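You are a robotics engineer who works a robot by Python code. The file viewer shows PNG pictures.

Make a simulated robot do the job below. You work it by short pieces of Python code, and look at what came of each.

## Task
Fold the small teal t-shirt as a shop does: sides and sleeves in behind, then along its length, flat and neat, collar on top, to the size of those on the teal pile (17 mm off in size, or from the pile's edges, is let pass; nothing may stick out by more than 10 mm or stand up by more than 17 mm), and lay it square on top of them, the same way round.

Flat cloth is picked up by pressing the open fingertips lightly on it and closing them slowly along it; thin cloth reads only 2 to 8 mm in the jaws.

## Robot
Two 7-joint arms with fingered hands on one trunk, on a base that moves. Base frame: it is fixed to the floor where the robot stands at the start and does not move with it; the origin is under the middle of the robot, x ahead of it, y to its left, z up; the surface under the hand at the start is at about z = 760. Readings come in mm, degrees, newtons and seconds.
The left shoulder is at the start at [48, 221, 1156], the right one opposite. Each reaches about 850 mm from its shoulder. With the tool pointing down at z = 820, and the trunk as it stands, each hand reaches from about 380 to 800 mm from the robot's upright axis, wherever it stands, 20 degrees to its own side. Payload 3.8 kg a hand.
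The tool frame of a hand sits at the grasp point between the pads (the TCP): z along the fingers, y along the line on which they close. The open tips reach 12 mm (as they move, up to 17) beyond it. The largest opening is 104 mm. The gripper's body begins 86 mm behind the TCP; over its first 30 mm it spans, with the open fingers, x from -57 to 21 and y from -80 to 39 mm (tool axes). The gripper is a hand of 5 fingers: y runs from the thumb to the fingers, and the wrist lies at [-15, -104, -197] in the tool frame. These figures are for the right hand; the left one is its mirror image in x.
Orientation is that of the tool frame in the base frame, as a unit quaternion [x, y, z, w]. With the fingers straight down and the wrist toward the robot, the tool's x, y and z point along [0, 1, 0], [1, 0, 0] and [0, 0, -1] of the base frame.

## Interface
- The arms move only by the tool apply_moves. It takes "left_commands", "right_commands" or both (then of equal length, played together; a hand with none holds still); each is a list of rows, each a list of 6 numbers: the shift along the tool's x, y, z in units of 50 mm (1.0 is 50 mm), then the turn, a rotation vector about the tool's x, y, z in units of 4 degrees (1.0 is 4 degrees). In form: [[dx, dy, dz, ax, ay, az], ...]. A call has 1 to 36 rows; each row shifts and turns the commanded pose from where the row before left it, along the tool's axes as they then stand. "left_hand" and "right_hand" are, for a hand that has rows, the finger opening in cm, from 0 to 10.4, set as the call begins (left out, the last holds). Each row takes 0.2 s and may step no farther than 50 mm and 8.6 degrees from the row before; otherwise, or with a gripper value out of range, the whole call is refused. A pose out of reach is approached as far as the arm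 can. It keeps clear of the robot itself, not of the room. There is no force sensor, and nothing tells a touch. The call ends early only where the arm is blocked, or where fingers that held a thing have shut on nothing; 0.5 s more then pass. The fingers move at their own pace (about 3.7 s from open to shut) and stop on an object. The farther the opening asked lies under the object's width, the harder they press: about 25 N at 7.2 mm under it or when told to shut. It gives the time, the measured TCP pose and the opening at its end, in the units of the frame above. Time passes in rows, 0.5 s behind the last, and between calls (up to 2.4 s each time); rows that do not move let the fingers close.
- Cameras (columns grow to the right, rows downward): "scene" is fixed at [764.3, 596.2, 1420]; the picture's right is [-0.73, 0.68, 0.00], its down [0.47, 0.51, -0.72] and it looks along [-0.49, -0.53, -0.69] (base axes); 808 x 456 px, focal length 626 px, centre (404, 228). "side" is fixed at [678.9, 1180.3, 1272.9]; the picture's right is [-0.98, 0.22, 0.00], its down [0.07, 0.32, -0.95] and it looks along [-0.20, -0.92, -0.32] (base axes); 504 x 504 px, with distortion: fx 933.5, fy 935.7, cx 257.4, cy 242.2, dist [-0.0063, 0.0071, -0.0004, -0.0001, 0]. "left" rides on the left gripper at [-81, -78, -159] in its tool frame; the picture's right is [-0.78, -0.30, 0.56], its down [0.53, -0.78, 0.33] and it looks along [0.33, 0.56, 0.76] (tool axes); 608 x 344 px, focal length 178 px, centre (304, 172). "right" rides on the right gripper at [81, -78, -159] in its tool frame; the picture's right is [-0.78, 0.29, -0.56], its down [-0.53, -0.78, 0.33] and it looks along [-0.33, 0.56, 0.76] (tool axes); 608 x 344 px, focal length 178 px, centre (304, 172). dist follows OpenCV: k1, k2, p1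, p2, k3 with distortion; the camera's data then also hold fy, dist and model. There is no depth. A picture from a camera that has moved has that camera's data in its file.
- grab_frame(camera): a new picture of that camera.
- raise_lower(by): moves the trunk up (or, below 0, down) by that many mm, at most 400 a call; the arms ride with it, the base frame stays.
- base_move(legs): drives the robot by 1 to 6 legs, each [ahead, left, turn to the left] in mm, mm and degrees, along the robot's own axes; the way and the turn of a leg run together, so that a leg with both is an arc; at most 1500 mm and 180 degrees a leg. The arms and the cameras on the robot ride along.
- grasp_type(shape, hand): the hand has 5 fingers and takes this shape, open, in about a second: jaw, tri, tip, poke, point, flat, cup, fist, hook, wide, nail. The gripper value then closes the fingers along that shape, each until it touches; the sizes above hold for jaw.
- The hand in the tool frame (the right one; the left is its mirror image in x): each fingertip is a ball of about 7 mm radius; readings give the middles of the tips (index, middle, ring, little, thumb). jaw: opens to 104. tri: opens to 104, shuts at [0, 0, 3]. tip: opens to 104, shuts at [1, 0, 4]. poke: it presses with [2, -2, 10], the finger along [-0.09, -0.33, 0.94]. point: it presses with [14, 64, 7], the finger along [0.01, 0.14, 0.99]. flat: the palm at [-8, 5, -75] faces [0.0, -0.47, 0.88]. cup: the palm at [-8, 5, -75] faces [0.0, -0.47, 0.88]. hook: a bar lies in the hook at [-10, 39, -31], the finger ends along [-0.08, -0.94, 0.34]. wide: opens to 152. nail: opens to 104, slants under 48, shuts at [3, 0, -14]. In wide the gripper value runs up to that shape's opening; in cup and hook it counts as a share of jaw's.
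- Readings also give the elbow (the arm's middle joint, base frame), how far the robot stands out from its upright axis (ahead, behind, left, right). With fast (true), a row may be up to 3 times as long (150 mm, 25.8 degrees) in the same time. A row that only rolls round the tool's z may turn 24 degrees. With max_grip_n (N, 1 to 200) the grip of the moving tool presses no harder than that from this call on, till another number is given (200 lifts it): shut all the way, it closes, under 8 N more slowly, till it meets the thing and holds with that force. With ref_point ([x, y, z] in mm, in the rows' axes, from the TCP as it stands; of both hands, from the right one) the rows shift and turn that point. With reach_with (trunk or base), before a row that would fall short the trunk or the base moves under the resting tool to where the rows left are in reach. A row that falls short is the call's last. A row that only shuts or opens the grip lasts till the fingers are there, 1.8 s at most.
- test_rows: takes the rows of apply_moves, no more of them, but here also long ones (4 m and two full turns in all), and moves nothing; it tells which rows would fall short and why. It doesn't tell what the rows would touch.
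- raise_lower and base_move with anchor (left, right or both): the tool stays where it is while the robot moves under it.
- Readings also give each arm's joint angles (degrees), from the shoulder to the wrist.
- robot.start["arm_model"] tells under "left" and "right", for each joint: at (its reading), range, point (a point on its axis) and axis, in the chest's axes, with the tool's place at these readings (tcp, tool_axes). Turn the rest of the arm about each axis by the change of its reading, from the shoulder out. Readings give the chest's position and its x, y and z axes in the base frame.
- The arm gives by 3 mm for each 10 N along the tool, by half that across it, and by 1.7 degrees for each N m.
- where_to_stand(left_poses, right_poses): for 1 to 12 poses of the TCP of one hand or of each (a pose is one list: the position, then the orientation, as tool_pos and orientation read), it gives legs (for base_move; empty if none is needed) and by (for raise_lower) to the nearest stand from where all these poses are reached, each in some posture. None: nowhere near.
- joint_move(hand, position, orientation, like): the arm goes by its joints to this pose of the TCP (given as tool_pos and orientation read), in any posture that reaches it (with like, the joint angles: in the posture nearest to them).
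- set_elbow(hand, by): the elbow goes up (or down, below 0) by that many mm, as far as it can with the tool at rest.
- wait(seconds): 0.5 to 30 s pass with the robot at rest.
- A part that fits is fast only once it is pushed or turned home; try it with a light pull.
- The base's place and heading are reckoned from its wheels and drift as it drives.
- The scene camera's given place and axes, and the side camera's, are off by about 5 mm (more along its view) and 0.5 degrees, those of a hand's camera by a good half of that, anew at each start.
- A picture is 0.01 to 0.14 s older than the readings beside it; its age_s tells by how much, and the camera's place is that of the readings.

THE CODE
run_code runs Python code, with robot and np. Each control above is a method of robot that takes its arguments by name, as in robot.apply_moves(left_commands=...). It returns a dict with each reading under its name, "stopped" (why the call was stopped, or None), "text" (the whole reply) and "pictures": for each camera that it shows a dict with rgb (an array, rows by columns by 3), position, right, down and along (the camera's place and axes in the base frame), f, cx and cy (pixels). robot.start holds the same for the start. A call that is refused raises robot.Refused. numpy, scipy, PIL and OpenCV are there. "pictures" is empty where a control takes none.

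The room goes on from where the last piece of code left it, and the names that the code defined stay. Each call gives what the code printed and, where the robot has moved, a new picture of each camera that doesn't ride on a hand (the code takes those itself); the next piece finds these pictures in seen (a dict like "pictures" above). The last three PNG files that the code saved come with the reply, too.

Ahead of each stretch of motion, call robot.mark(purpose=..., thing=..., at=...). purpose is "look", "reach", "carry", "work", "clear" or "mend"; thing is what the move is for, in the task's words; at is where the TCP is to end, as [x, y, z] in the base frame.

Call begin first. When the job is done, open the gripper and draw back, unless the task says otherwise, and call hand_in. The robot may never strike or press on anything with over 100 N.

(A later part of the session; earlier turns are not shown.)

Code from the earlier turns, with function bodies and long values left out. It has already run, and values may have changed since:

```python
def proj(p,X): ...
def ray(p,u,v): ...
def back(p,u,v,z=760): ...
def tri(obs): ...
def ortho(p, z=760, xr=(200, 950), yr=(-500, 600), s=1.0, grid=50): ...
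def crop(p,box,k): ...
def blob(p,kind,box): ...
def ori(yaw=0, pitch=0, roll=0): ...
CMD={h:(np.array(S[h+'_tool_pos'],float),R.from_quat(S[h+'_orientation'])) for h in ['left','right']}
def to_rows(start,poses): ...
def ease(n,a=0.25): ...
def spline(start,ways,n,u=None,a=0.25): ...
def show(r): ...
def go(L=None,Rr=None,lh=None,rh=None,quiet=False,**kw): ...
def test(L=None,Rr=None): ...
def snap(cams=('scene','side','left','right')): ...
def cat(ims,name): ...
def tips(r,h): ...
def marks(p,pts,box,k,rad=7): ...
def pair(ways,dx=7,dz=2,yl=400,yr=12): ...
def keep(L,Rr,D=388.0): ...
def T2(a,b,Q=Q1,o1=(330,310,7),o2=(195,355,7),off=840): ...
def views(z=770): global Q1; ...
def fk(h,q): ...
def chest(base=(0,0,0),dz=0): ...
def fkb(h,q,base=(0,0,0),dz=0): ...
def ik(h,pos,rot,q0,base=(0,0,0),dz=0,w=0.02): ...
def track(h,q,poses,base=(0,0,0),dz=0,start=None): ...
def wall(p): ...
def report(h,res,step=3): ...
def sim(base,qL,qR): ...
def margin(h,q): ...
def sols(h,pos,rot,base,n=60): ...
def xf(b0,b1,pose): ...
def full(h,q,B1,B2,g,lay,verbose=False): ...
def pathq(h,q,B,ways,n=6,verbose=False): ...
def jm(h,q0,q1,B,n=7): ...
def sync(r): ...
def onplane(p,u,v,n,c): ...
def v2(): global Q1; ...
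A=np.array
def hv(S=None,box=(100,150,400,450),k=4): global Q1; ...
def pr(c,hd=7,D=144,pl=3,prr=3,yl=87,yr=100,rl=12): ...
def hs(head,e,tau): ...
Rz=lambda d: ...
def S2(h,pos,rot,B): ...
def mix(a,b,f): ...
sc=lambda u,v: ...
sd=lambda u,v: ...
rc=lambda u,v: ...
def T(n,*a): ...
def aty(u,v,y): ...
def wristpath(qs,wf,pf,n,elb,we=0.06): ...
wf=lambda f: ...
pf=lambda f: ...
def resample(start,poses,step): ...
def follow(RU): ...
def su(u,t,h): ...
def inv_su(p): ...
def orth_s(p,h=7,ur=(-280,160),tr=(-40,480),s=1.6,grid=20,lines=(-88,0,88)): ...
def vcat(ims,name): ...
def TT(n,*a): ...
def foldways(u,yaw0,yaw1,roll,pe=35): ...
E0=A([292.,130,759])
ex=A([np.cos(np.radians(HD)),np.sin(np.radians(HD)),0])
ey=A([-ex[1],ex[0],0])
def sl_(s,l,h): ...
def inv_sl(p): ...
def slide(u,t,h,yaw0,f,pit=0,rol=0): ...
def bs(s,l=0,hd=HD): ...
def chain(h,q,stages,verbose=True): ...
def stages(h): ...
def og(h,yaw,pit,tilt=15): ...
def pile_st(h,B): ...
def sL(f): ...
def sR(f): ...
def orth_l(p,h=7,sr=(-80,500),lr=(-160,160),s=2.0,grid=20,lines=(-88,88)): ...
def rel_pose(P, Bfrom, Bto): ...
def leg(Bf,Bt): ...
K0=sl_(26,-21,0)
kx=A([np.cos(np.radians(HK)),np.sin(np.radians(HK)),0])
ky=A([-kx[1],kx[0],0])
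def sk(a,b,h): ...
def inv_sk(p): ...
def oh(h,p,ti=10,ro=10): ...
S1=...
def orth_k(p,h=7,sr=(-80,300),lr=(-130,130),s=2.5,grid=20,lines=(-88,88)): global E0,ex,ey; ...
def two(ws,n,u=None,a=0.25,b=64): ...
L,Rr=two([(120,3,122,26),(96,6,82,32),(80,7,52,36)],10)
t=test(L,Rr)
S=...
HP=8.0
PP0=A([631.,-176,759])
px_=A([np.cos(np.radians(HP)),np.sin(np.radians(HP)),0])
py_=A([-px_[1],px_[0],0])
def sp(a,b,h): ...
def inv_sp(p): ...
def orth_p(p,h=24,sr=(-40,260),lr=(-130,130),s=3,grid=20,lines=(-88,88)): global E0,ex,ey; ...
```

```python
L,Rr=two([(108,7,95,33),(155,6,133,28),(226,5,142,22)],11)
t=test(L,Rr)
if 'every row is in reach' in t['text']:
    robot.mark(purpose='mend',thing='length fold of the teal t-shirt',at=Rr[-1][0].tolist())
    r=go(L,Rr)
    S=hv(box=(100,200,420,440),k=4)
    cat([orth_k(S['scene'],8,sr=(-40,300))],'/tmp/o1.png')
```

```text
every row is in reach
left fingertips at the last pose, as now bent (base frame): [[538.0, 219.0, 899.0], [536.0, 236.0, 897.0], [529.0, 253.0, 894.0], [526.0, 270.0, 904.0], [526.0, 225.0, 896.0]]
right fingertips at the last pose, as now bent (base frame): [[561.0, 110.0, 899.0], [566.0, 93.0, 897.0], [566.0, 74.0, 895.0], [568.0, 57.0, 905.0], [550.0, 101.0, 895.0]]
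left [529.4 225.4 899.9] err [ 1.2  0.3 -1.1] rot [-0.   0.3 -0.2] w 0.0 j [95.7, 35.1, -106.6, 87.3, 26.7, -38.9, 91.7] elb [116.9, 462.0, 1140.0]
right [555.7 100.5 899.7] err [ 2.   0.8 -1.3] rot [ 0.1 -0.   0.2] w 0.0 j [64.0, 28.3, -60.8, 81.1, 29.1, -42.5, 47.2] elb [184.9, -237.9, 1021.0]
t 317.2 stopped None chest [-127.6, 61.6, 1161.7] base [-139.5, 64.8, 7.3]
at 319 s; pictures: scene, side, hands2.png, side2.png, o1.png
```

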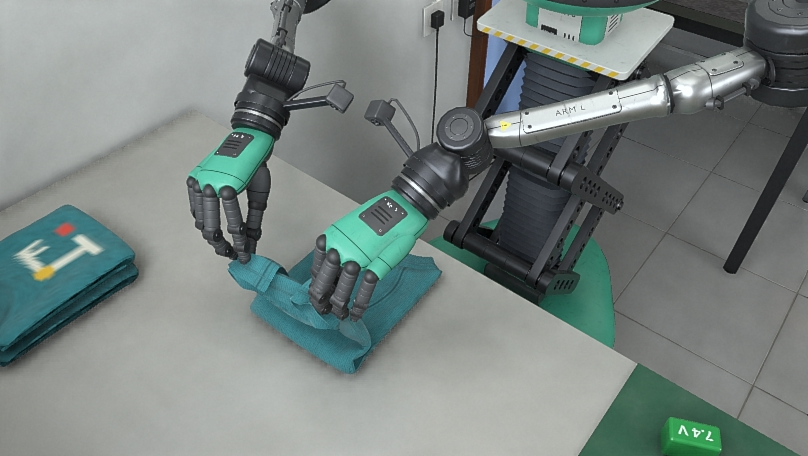

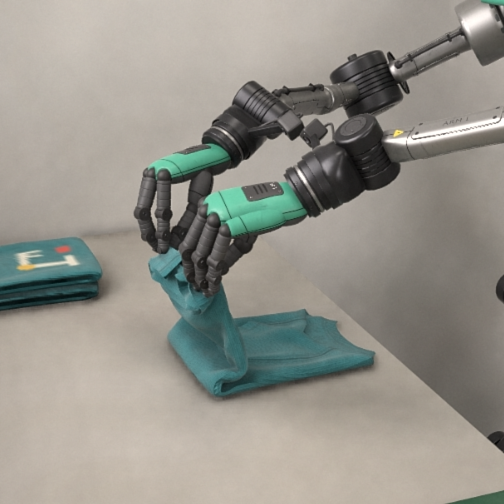

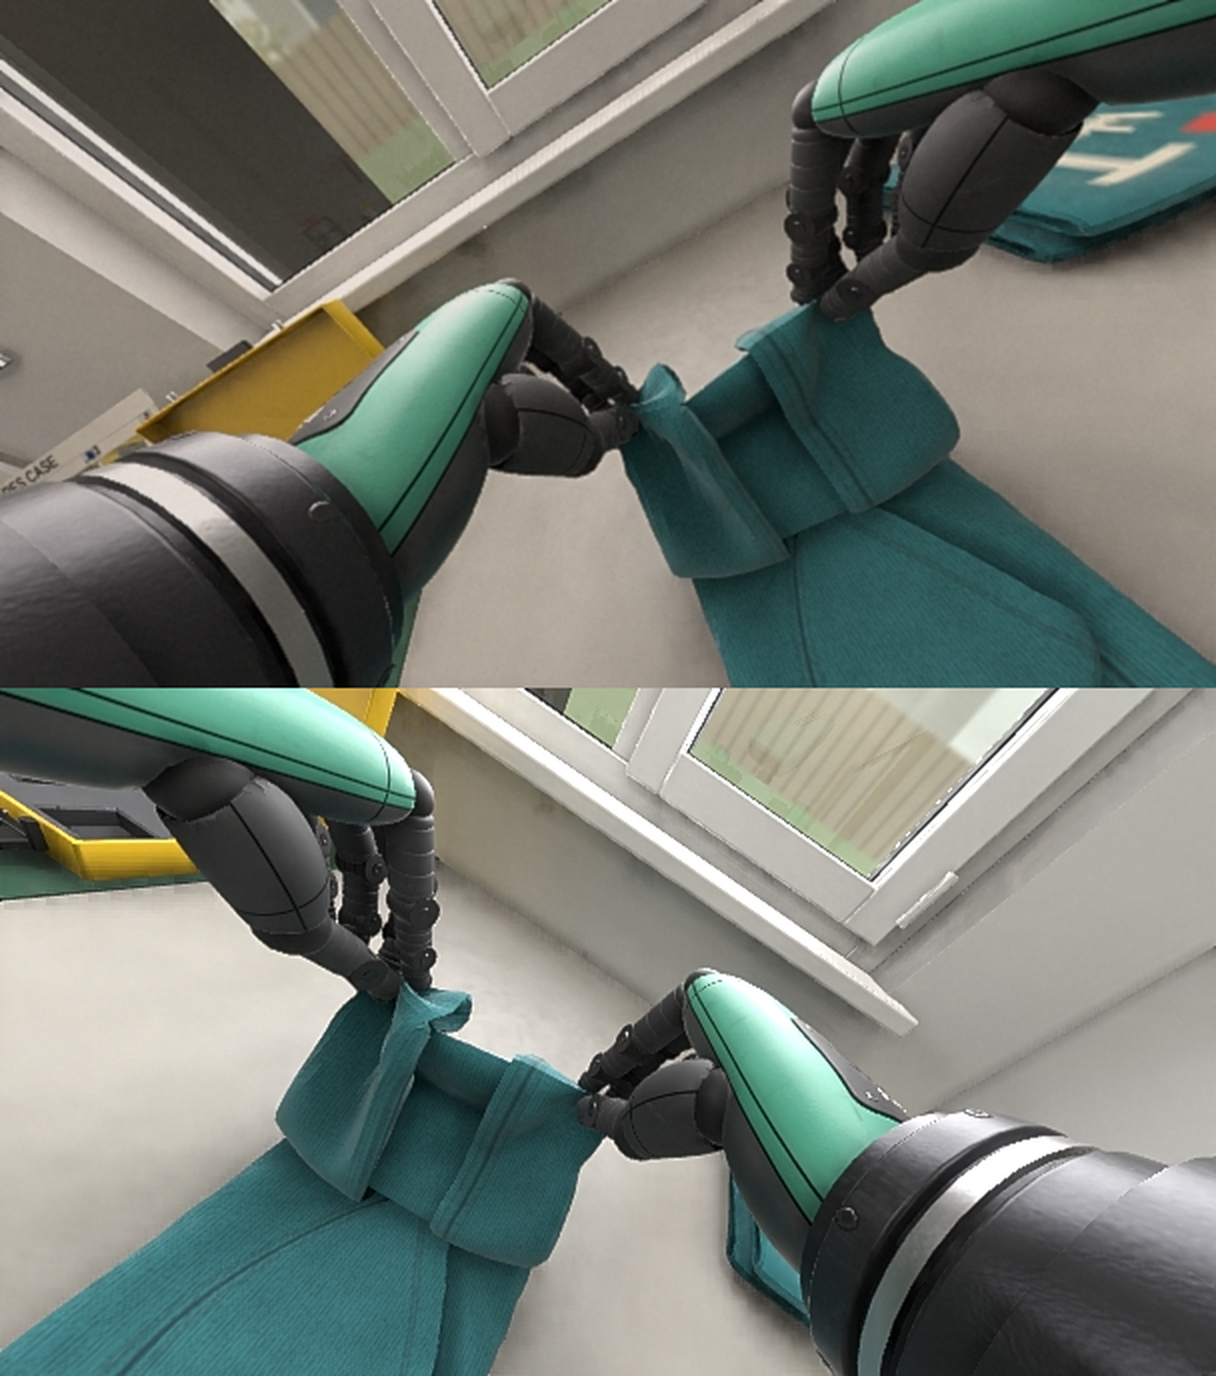

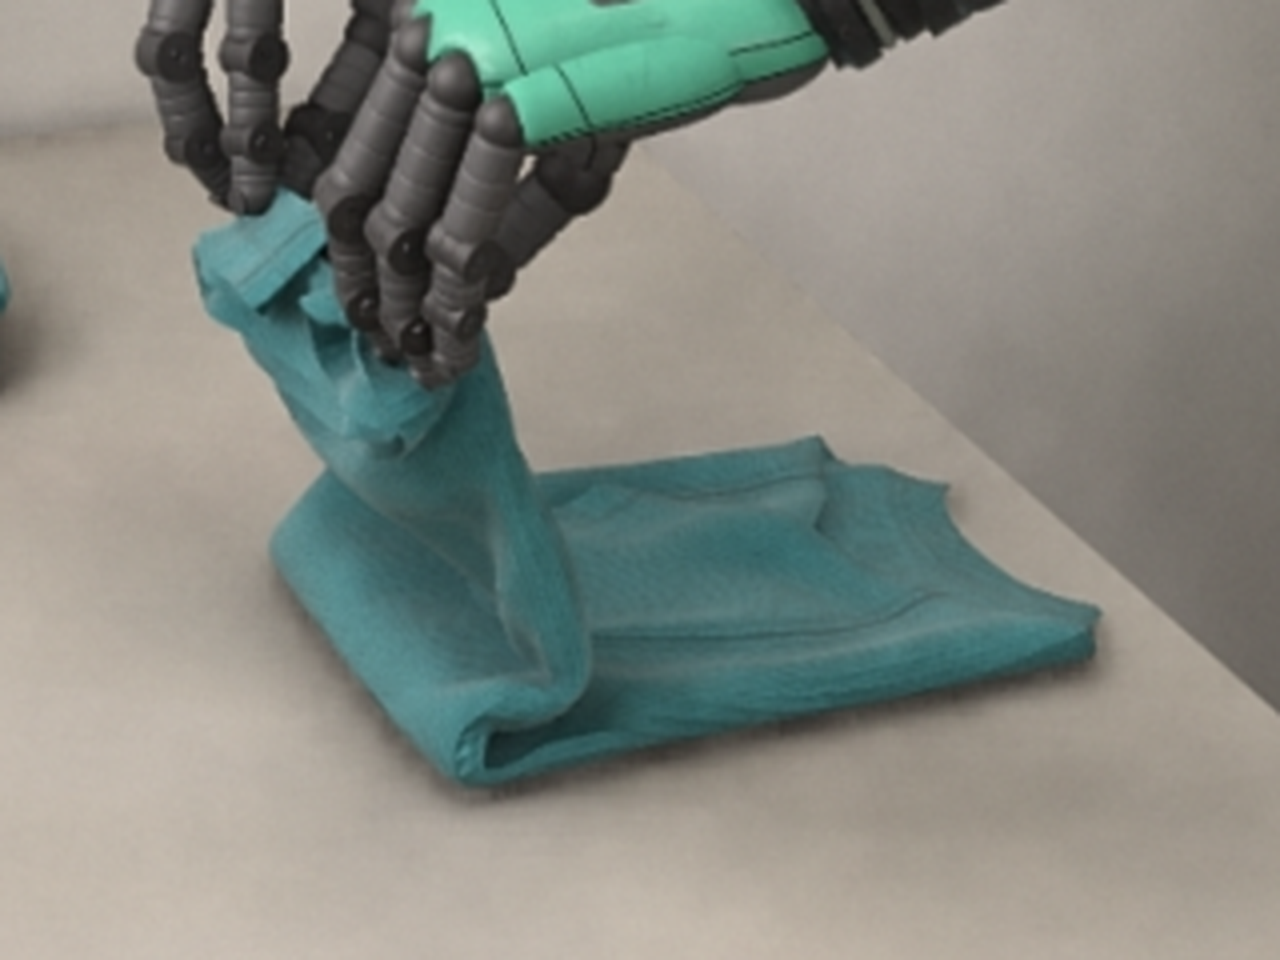

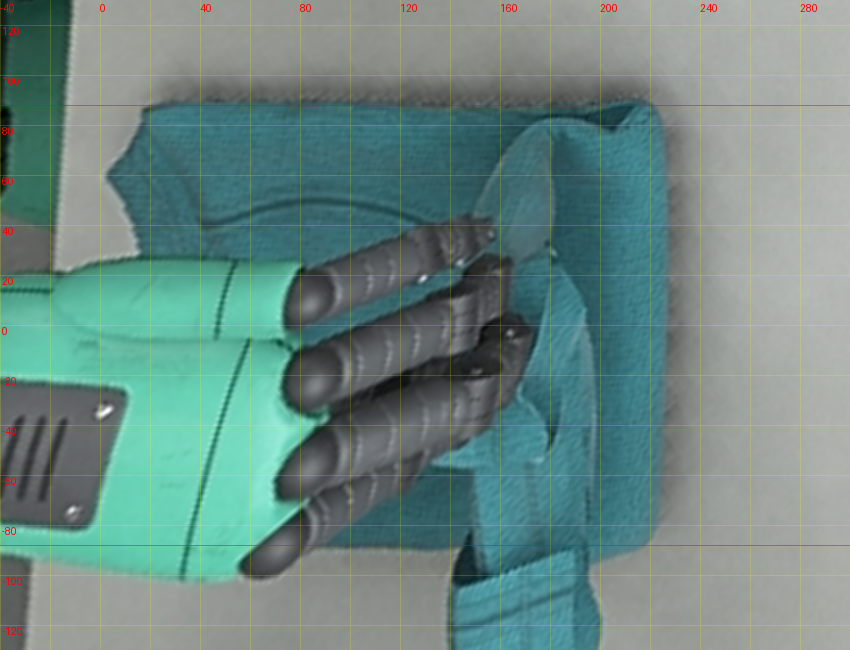

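```python
L,Rr=two([(178,6,140,26),(130,7,110,31),(104,7,74,35),(94,7,52,37)],12)
t=test(L,Rr)
if 'every row is in reach' in t['text']:
    robot.mark(purpose='work',thing='length fold of the teal t-shirt',at=Rr[-1][0].tolist())
    r=go(L,Rr)
    S=hv(box=(140,260,400,420),k=5)
    cat([orth_k(S['scene'],12,sr=(-40,300),s=3)],'/tmp/o1.png')
```

```text
every row is in reach
left fingertips at the last pose, as now bent (base frame): [[408.0, 196.0, 812.0], [407.0, 212.0, 809.0], [399.0, 229.0, 805.0], [393.0, 245.0, 814.0], [397.0, 200.0, 805.0]]
right fingertips at the last pose, as now bent (base frame): [[431.0, 85.0, 812.0], [437.0, 68.0, 809.0], [436.0, 50.0, 806.0], [436.0, 32.0, 814.0], [421.0, 77.0, 804.0]]
left [400.  201.5 810.1] err [ 1.6  0.7 -0.9] rot [ 0.1  0.2 -0.2] w 0.0 j [74.4, 42.7, -109.4, 109.0, -24.5, -63.3, 121.3] elb [70.2, 488.9, 1057.0]
right [426.2  76.2 810.7] err [ 2.3  0.8 -0.3] rot [ 0.2  0.2 -0.2] w 0.0 j [27.8, 37.0, -52.5, 106.1, -26.2, -36.6, 80.3] elb [60.7, -295.0, 932.1]
t 322.4 stopped None chest [-128.0, 61.6, 1162.1] base [-139.5, 64.8, 7.3]
at 323 s; pictures: scene, side, hands2.png, side2.png, o1.png
```

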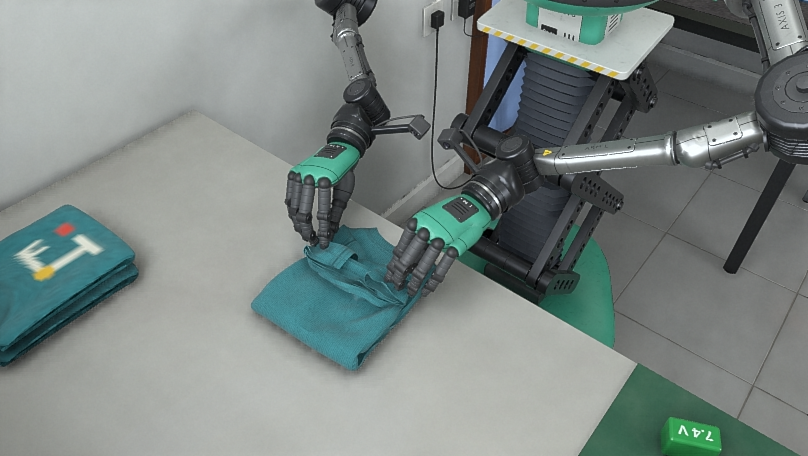

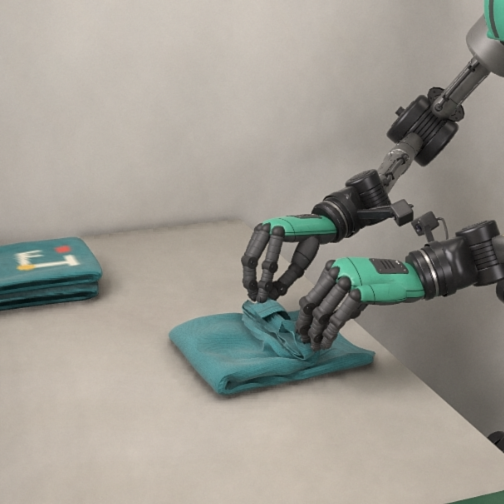

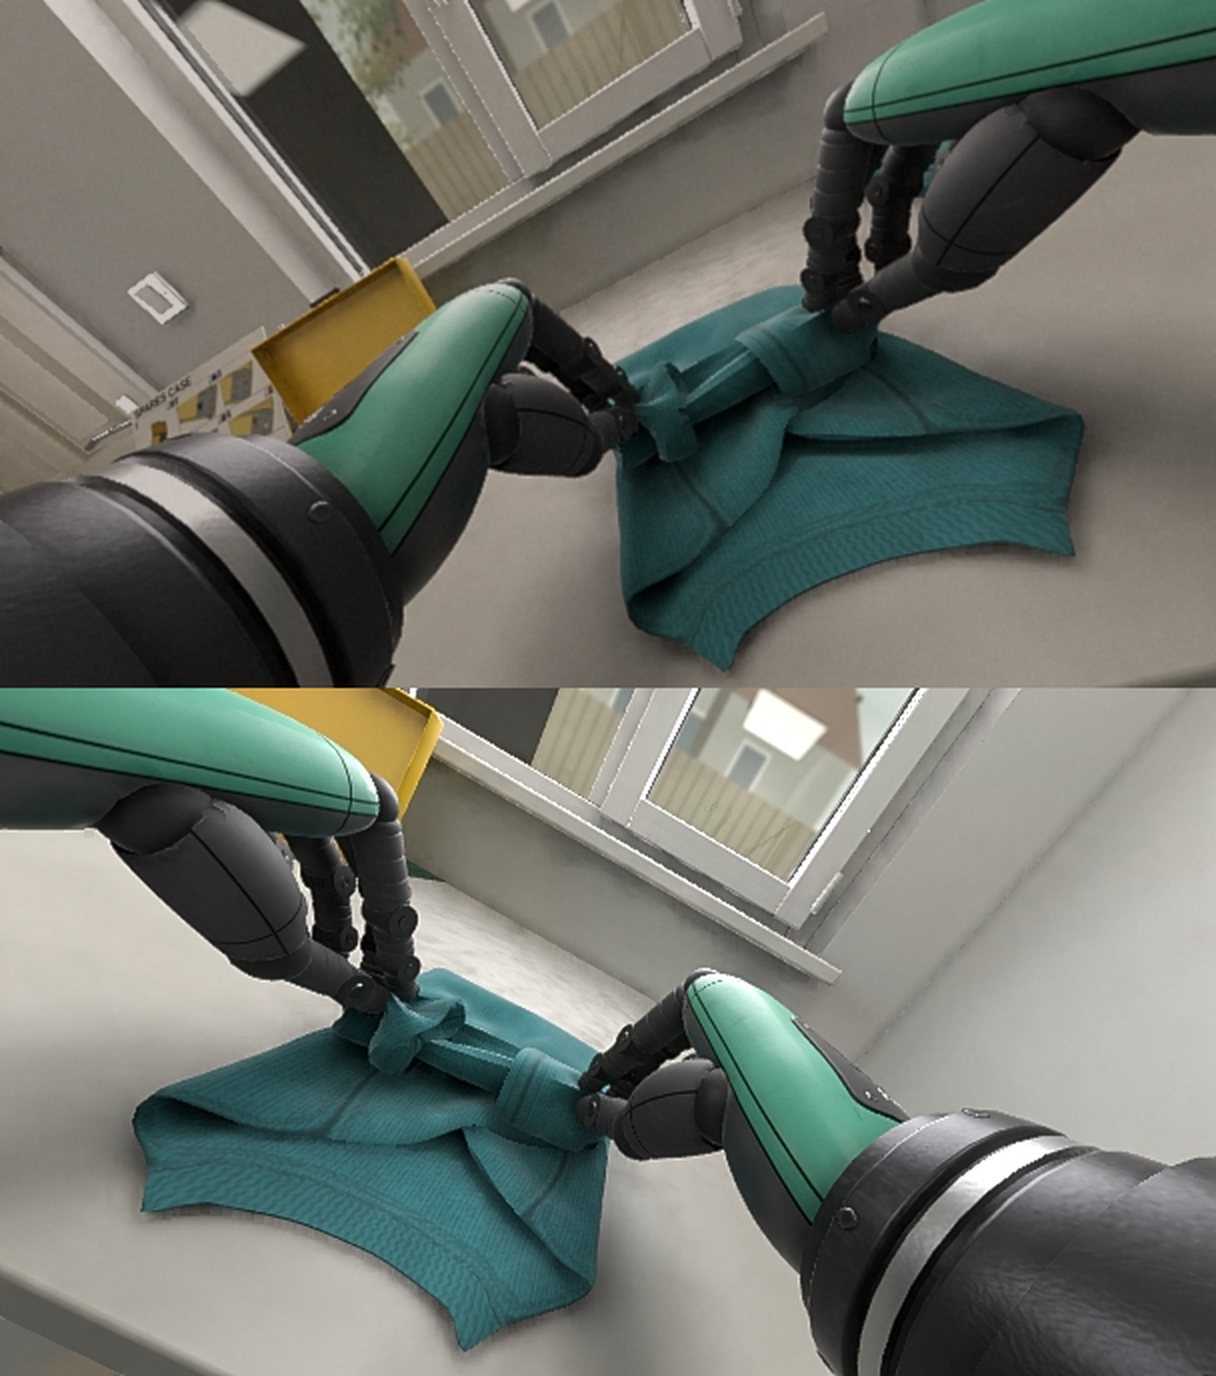

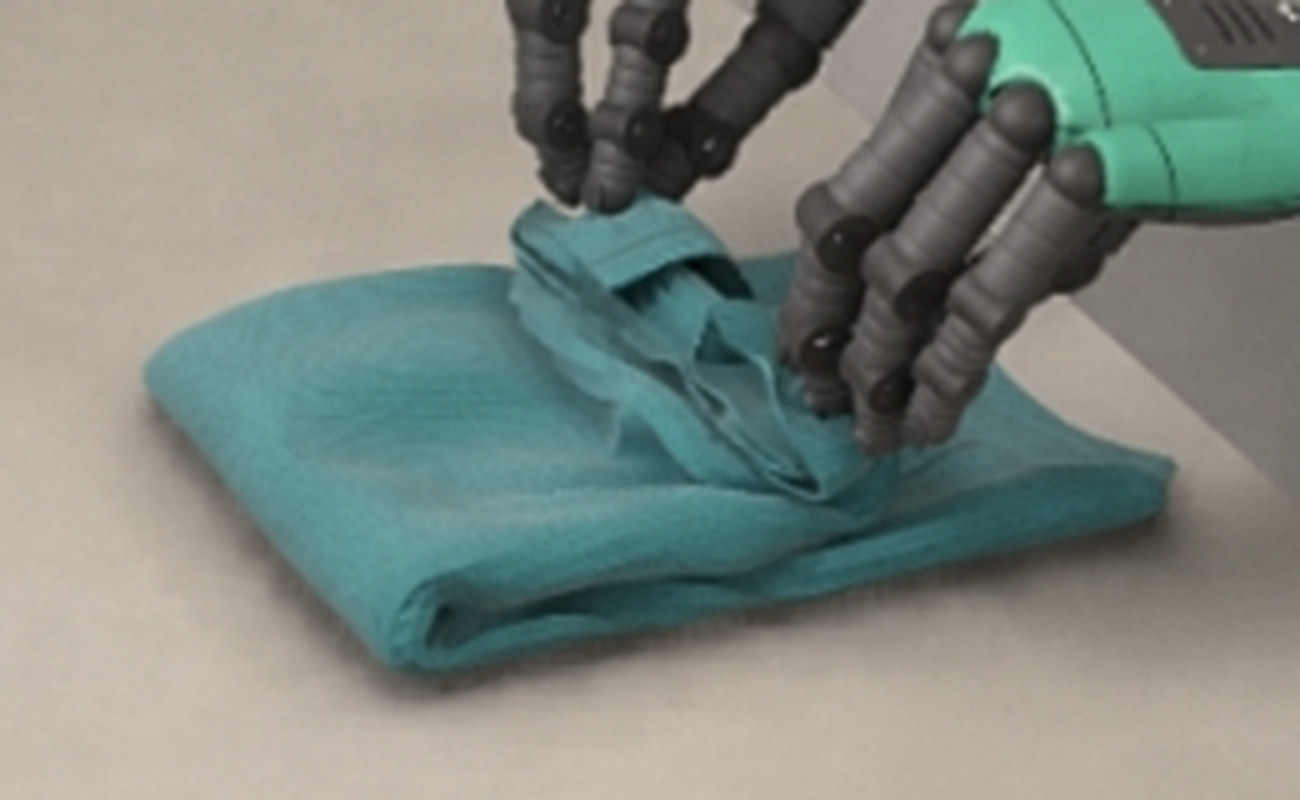

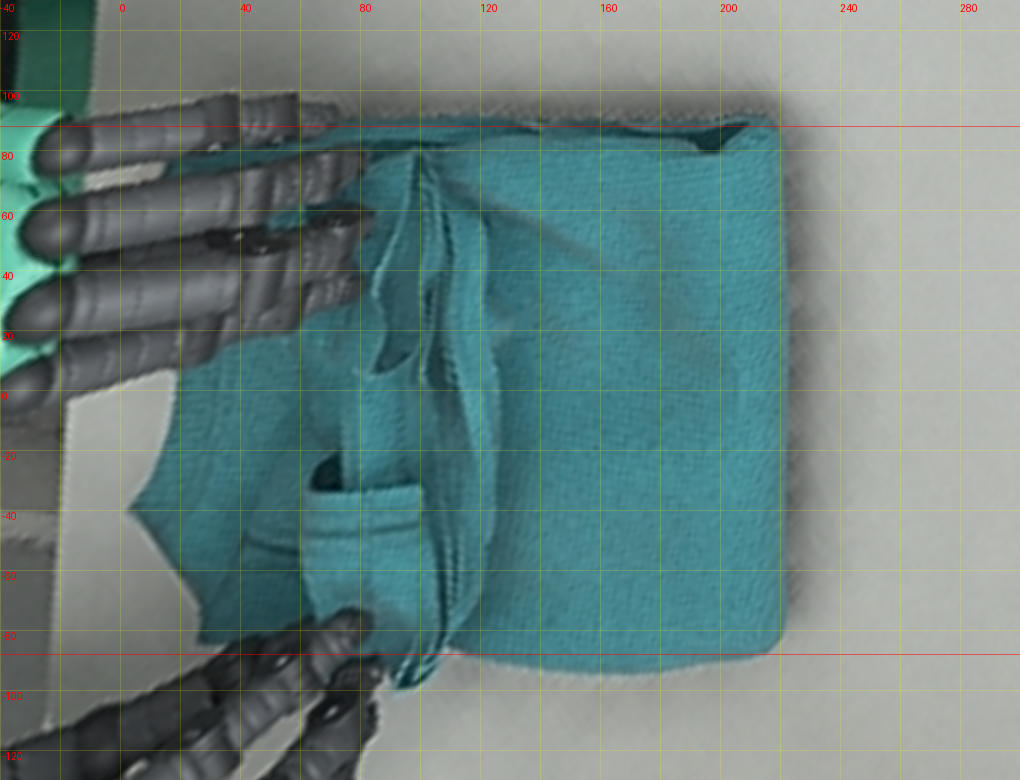

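```python
L,Rr=two([(96,7,52,27),(101,7,48,12),(103,7,37,3)],10,u=[0,0.35,0.75,1],a=0.15)
sv=dict(CMD); CMD['left'],CMD['right']=L[-1],Rr[-1]
L2,R2=two([(60,7,36,2),(-8,7,34,2),(-24,7,48,4),(-28,7,85,6)],13,u=[0,0.3,0.7,0.84,1],a=0.15)
CMD.update(sv); L+=L2; Rr+=R2
t=test(L,Rr)
if 'every row is in reach' in t['text']:
    robot.mark(purpose='work',thing='hem of the teal t-shirt',at=Rr[-1][0].tolist())
    r=go(L,Rr,lh=5.2,rh=5.2)
    S=hv(box=(140,260,400,420),k=5)
    cat([orth_k(S['scene'],12,sr=(-40,300),s=3)],'/tmp/o1.png')
```

```text
every row is in reach
left fingertips at the last pose, as now bent (base frame): [[288.0, 171.0, 840.0], [286.0, 187.0, 838.0], [280.0, 204.0, 838.0], [280.0, 221.0, 848.0], [275.0, 176.0, 840.0]]
right fingertips at the last pose, as now bent (base frame): [[311.0, 61.0, 841.0], [316.0, 44.0, 838.0], [316.0, 26.0, 839.0], [322.0, 10.0, 849.0], [299.0, 51.0, 840.0]]
left [280.6 177.7 843.4] err [ 1.7  1.2 -0.6] rot [-0.1  0.3 -0.2] w 51.8 j [92.6, 50.6, -112.1, 131.4, 23.8, -62.7, 100.8] elb [60.1, 518.8, 1129.1]
right [306.5  50.8 843.2] err [ 2.1 -0.2 -0.8] rot [-0.2  0.2 -0. ] w 51.8 j [45.5, 52.2, -62.6, 129.1, 25.3, -64.2, 63.3] elb [99.0, -348.1, 1008.8]
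t 327.6 stopped None chest [-128.0, 61.5, 1162.6] base [-139.5, 64.8, 7.3]
at 328 s; pictures: scene, side, hands2.png, side2.png, o1.png
```

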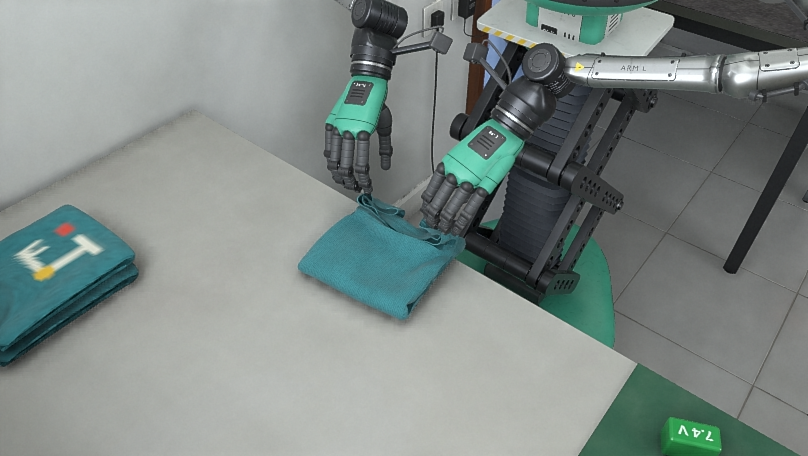

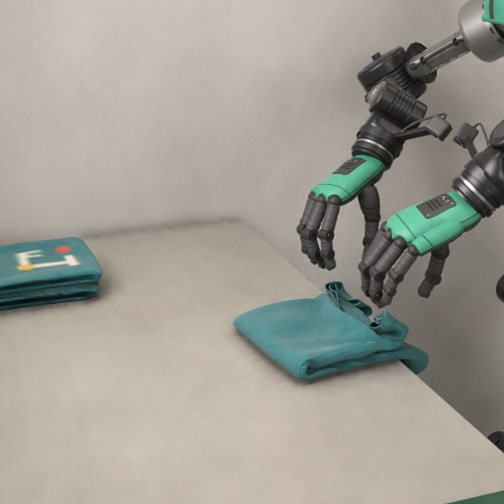

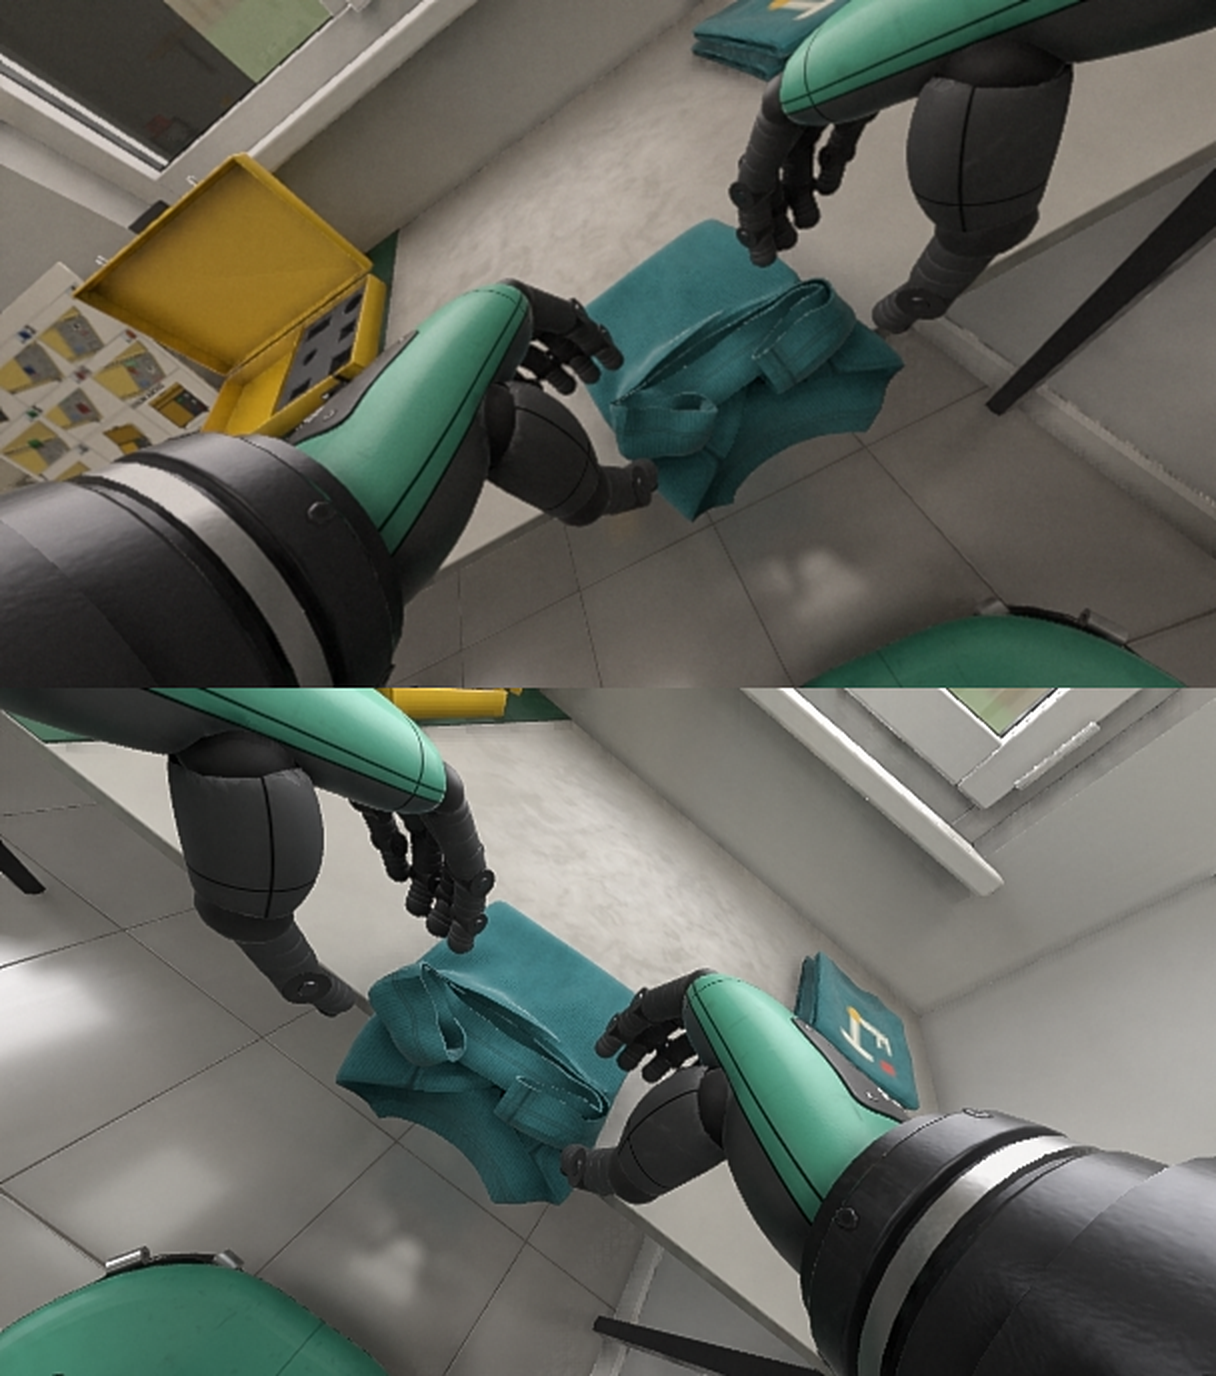

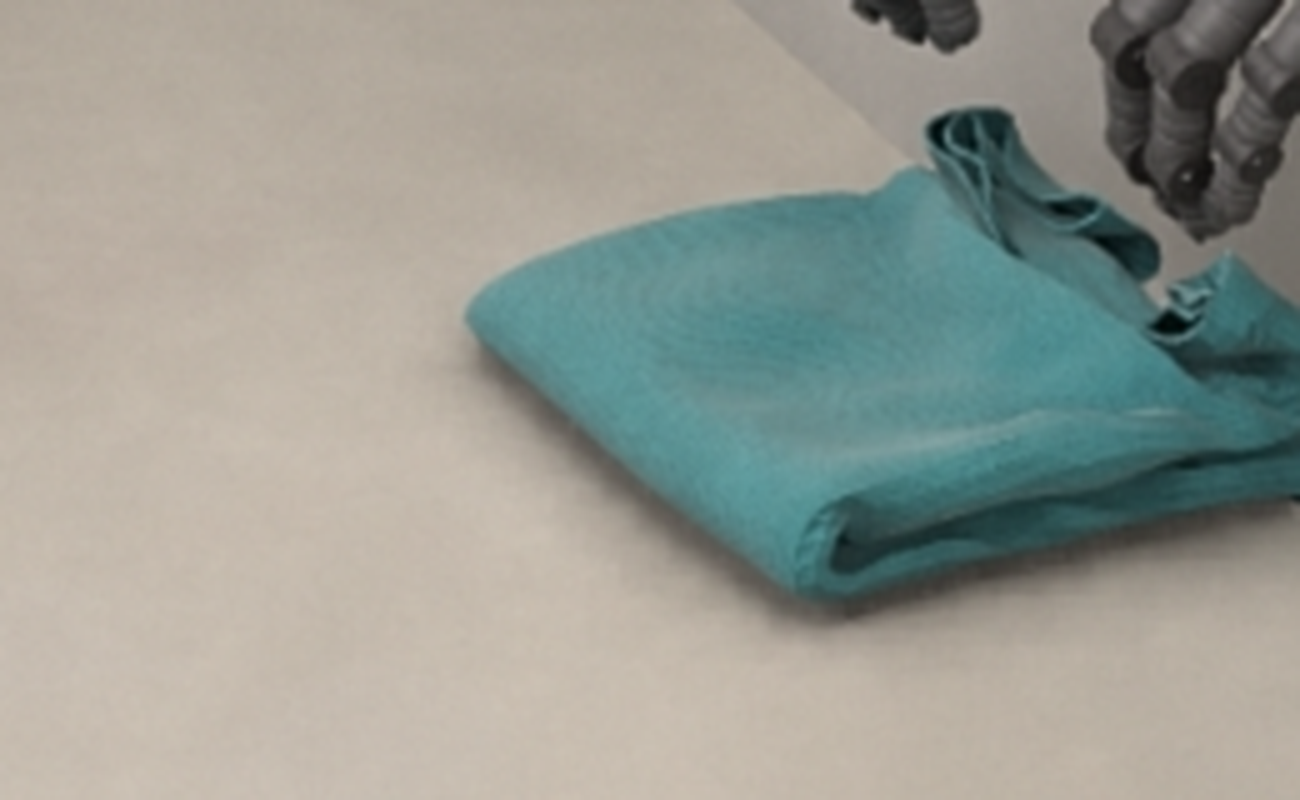

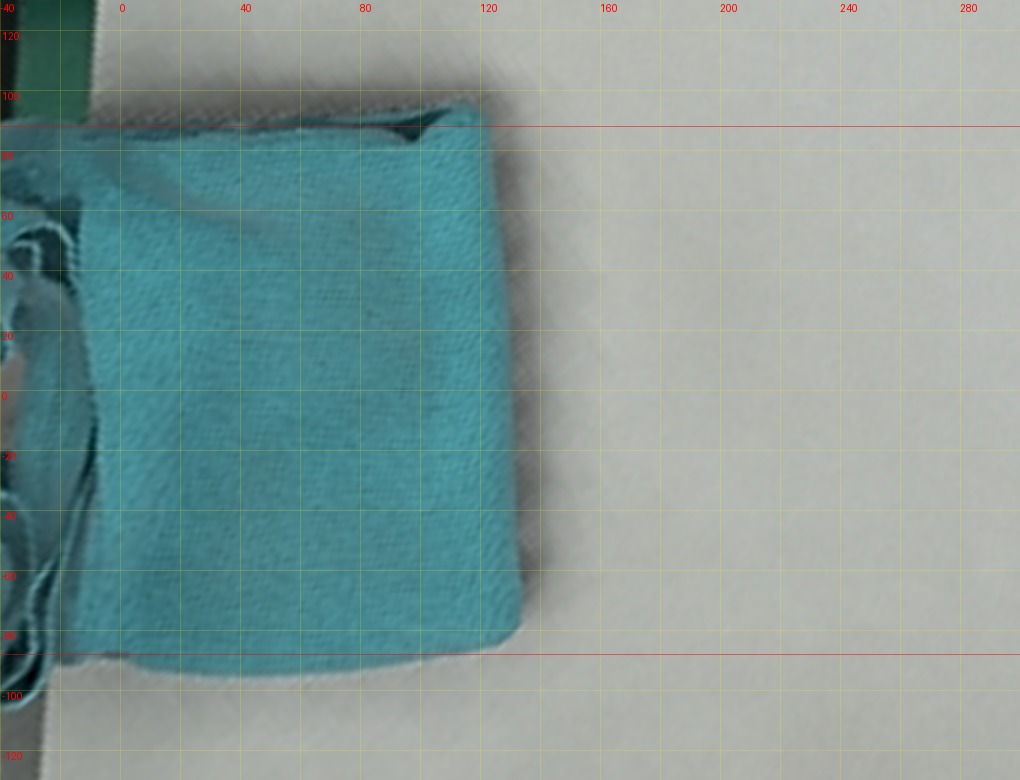

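```python
a=crop(S['scene'],(285,170,485,330),6); b=crop(S['side'],(225,265,440,395),6)
vcat([a,b],'/tmp/c.png')
vcat([crop(S['left'],(280,100,470,270),6),crop(S['right'],(155,95,345,270),6)],'/tmp/c2.png')
```

```text
at 328 s; pictures: c.png
```

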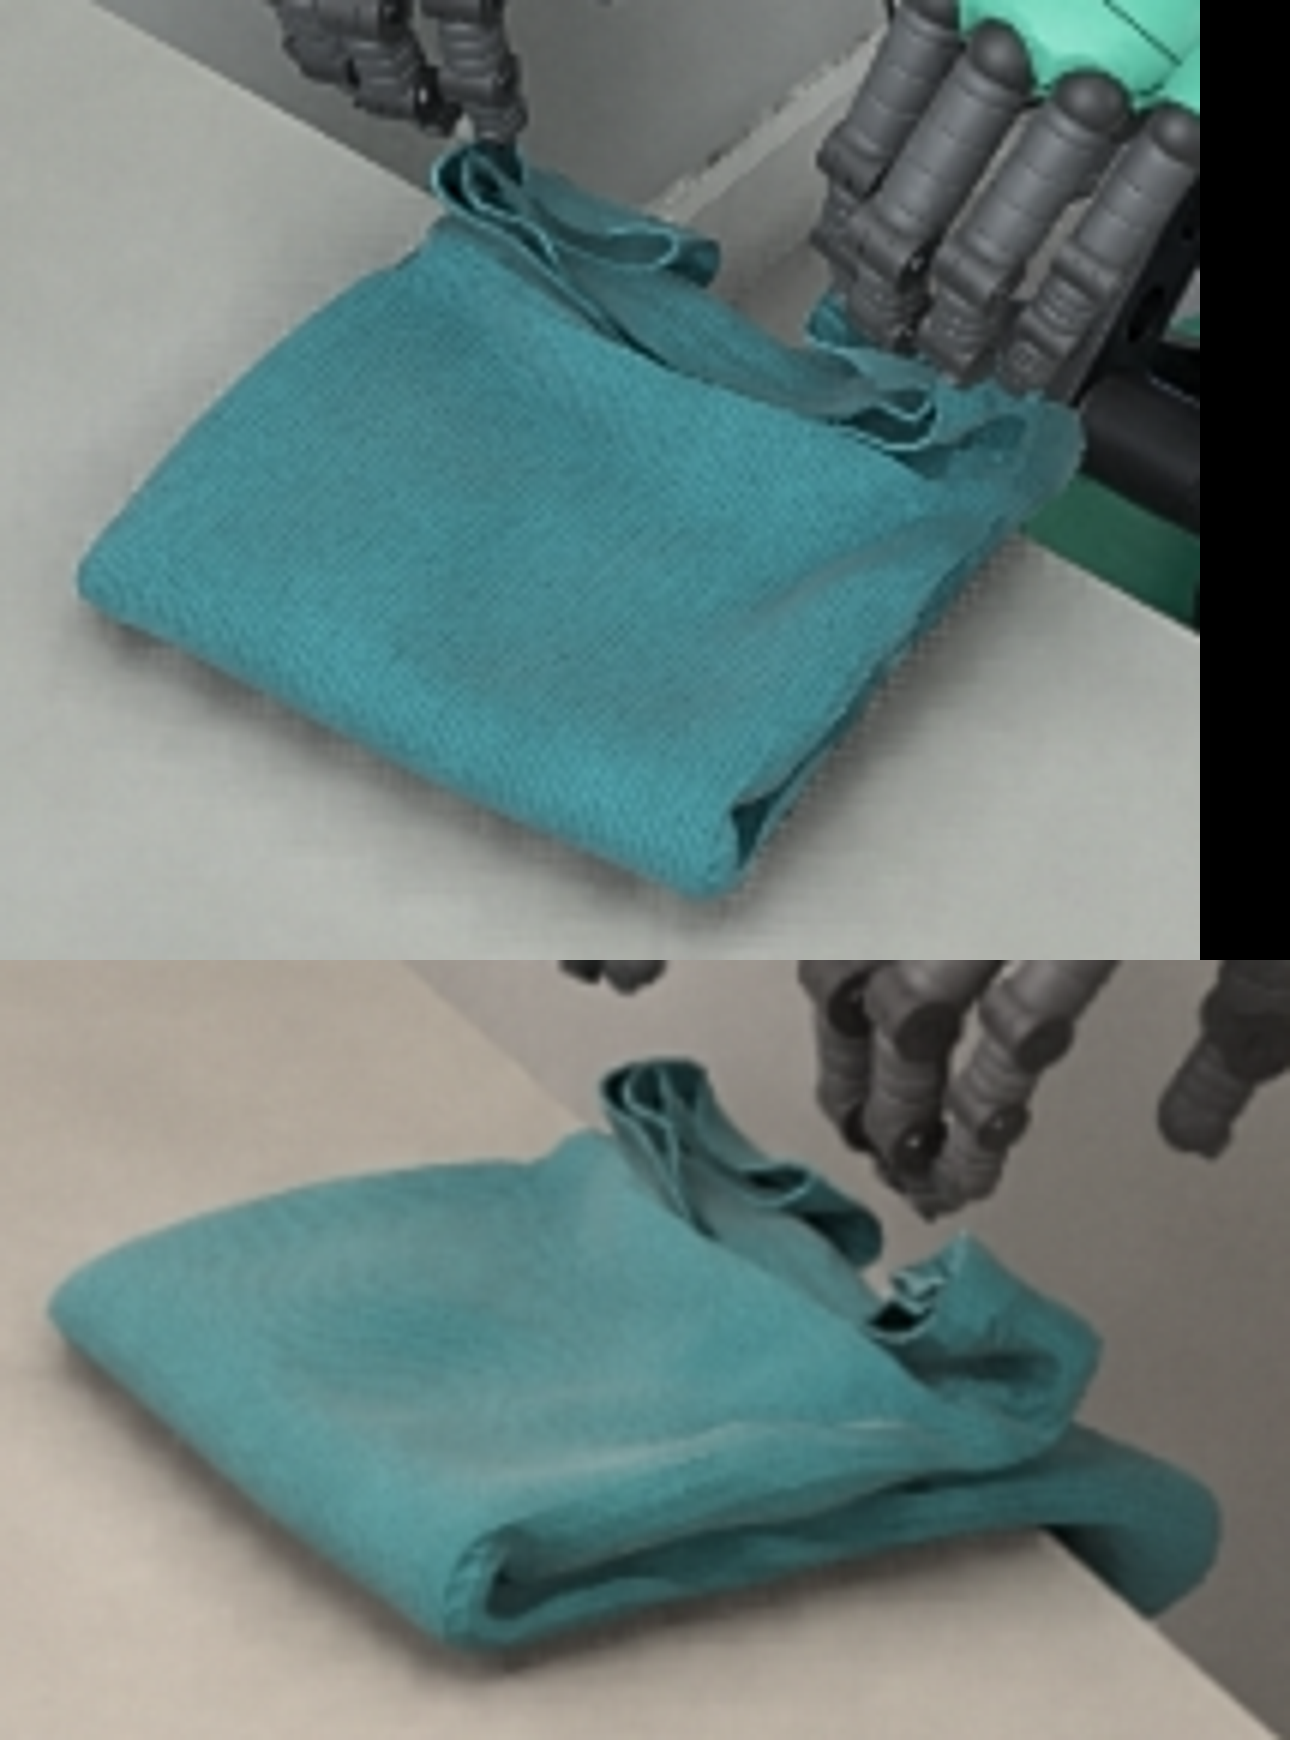

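View /tmp/c2.png

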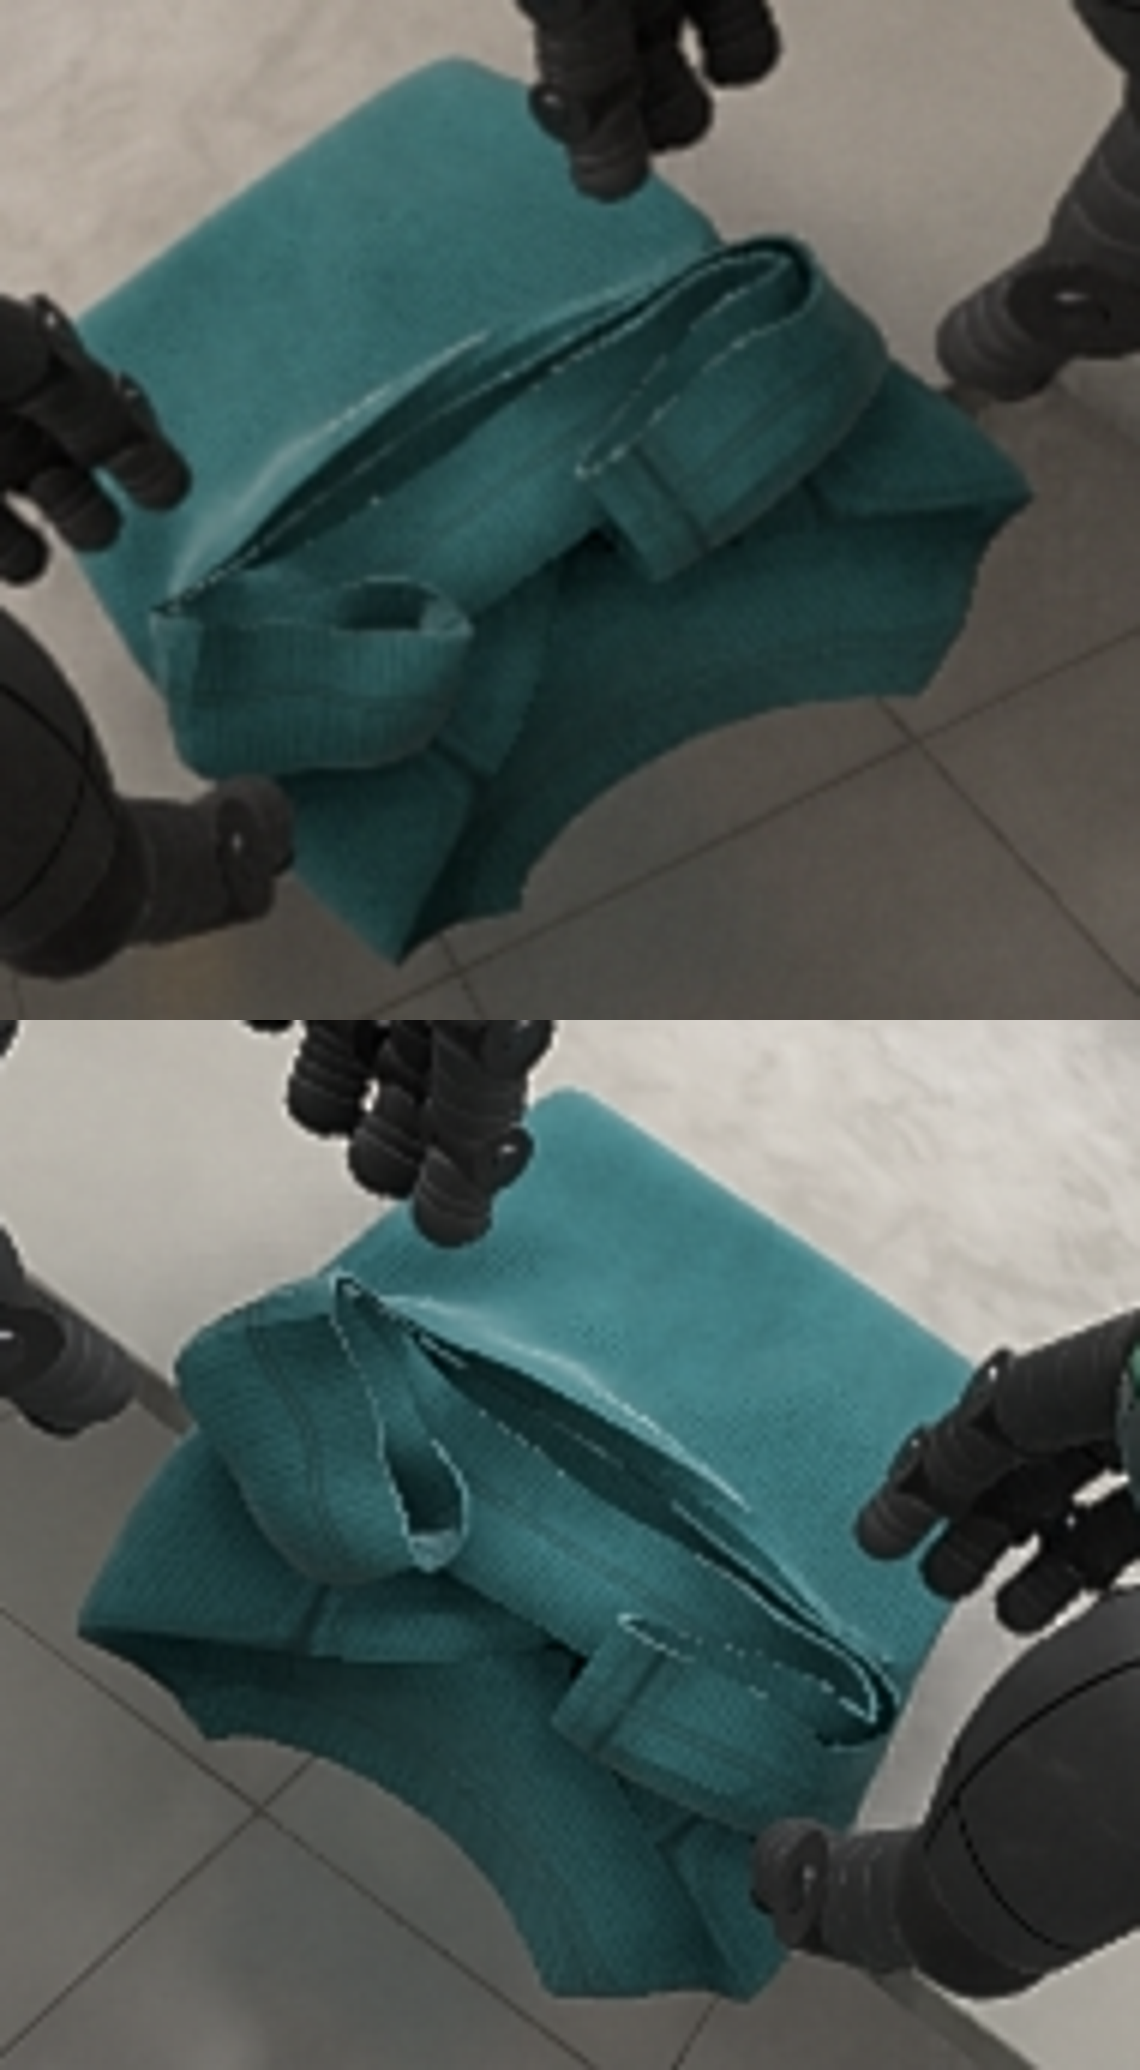

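```python
sc_=lambda x,y:(S['scene'],285+x/6,170+y/6); sd_=lambda x,y:(S['side'],225+x/6,265+(y-960)/6)
lc_=lambda x,y:(S['left'],280+x/6,100+y/6); rc_=lambda x,y:(S['right'],155+x/6,95+(y-1020)/6)
def TK(n,*a):
    p,e=tri(list(a)); print(n,inv_sk(p),inv_sl(p),[x.round(1).tolist() for x in e]); return p
TK('hemR corner',sc_(450,160),sd_(615,1075)); TK('hemR corner h',lc_(795,250),rc_(890,1720))
TK('R flap inner',sc_(675,245),sd_(805,1175)); TK('R flap inner h',lc_(580,468),rc_(620,1618)); TK('R flap inner all',sc_(675,245),sd_(805,1175),lc_(580,468),rc_(620,1618))
TK('hemL corner',sc_(920,445),sd_(890,1338)); TK('hemL corner h',lc_(155,612),rc_(340,1275))
TK('shL',lc_(400,962),rc_(82,1630)); TK('shR',lc_(1030,492),rc_(748,2000)); TK('tipL',lc_(520,910),rc_(210,1738)); TK('tipR',lc_(920,693),rc_(550,1996))
TK('foldL',sc_(700,890),sd_(470,1635)); TK('foldR',sc_(82,575),sd_(52,1308)); TK('humpR',sc_(440,225),sd_(585,1132))
for c,pts in [('left',[(235,275),(283,257),(465,150),(600,82)]),('right',[(20,25),(85,88),(330,285),(400,335)])]:
    pass
cat([orth_k(S['left'],0,sr=(-120,160),lr=(-220,220),s=2.2),orth_k(S['right'],0,sr=(-120,160),lr=(-220,220),s=2.2),orth_k(S['scene'],0,sr=(-120,160),lr=(-220,220),s=2.2)],'/tmp/o1.png')
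```

```text
hemR corner [-10.1, -79.6, 43.8] [21.8, -101.2, 43.8] [[-0.2, 0.2], [0.2, -0.2]]
hemR corner h [-12.3, -70.6, 46.9] [18.9, -92.3, 46.9] [[-0.8, -1.1], [-0.8, 1.0]]
R flap inner [-23.9, -18.9, 38.6] [3.6, -41.6, 38.6] [[0.5, -0.7], [-0.8, 0.5]]
R flap inner h [-23.7, -10.9, 41.0] [3.2, -33.6, 41.0] [[-0.2, -0.3], [-0.2, 0.2]]
R flap inner all [-22.0, -13.2, 40.7] [5.0, -35.7, 40.7] [[3.0, 0.4], [0.2, 0.8], [0.6, -2.1], [2.0, 0.4]]
hemL corner [5.7, 70.6, 42.7] [26.5, 49.8, 42.7] [[-0.4, 0.5], [0.5, -0.5]]
hemL corner h [3.5, 80.3, 45.3] [23.7, 59.4, 45.3] [[-0.3, -0.4], [-0.3, 0.4]]
shL [-68.8, 80.5, -14.0] [-48.5, 54.2, -14.0] [[-0.6, -1.3], [-1.2, 1.0]]
shR [-61.8, -81.9, -1.0] [-29.6, -107.2, -1.0] [[-0.6, -0.7], [-0.4, 0.7]]
tipL [-65.8, 54.0, -47.9] [-43.6, 28.0, -47.9] [[-0.7, -1.2], [-1.1, 1.0]]
tipR [-75.2, -47.4, -35.5] [-45.5, -73.8, -35.5] [[-0.6, -0.7], [-0.5, 0.7]]
foldL [111.4, 85.6, 2.5] [130.8, 72.5, 2.5] [[1.0, -1.2], [-1.5, 0.8]]
foldR [127.4, -84.3, 8.8] [159.2, -95.8, 8.8] [[-0.5, 0.6], [0.7, -0.4]]
humpR [0.6, -74.6, 33.0] [32.0, -95.4, 33.0] [[0.1, -0.1], [-0.1, 0.0]]
at 328 s; pictures: o1.png
```

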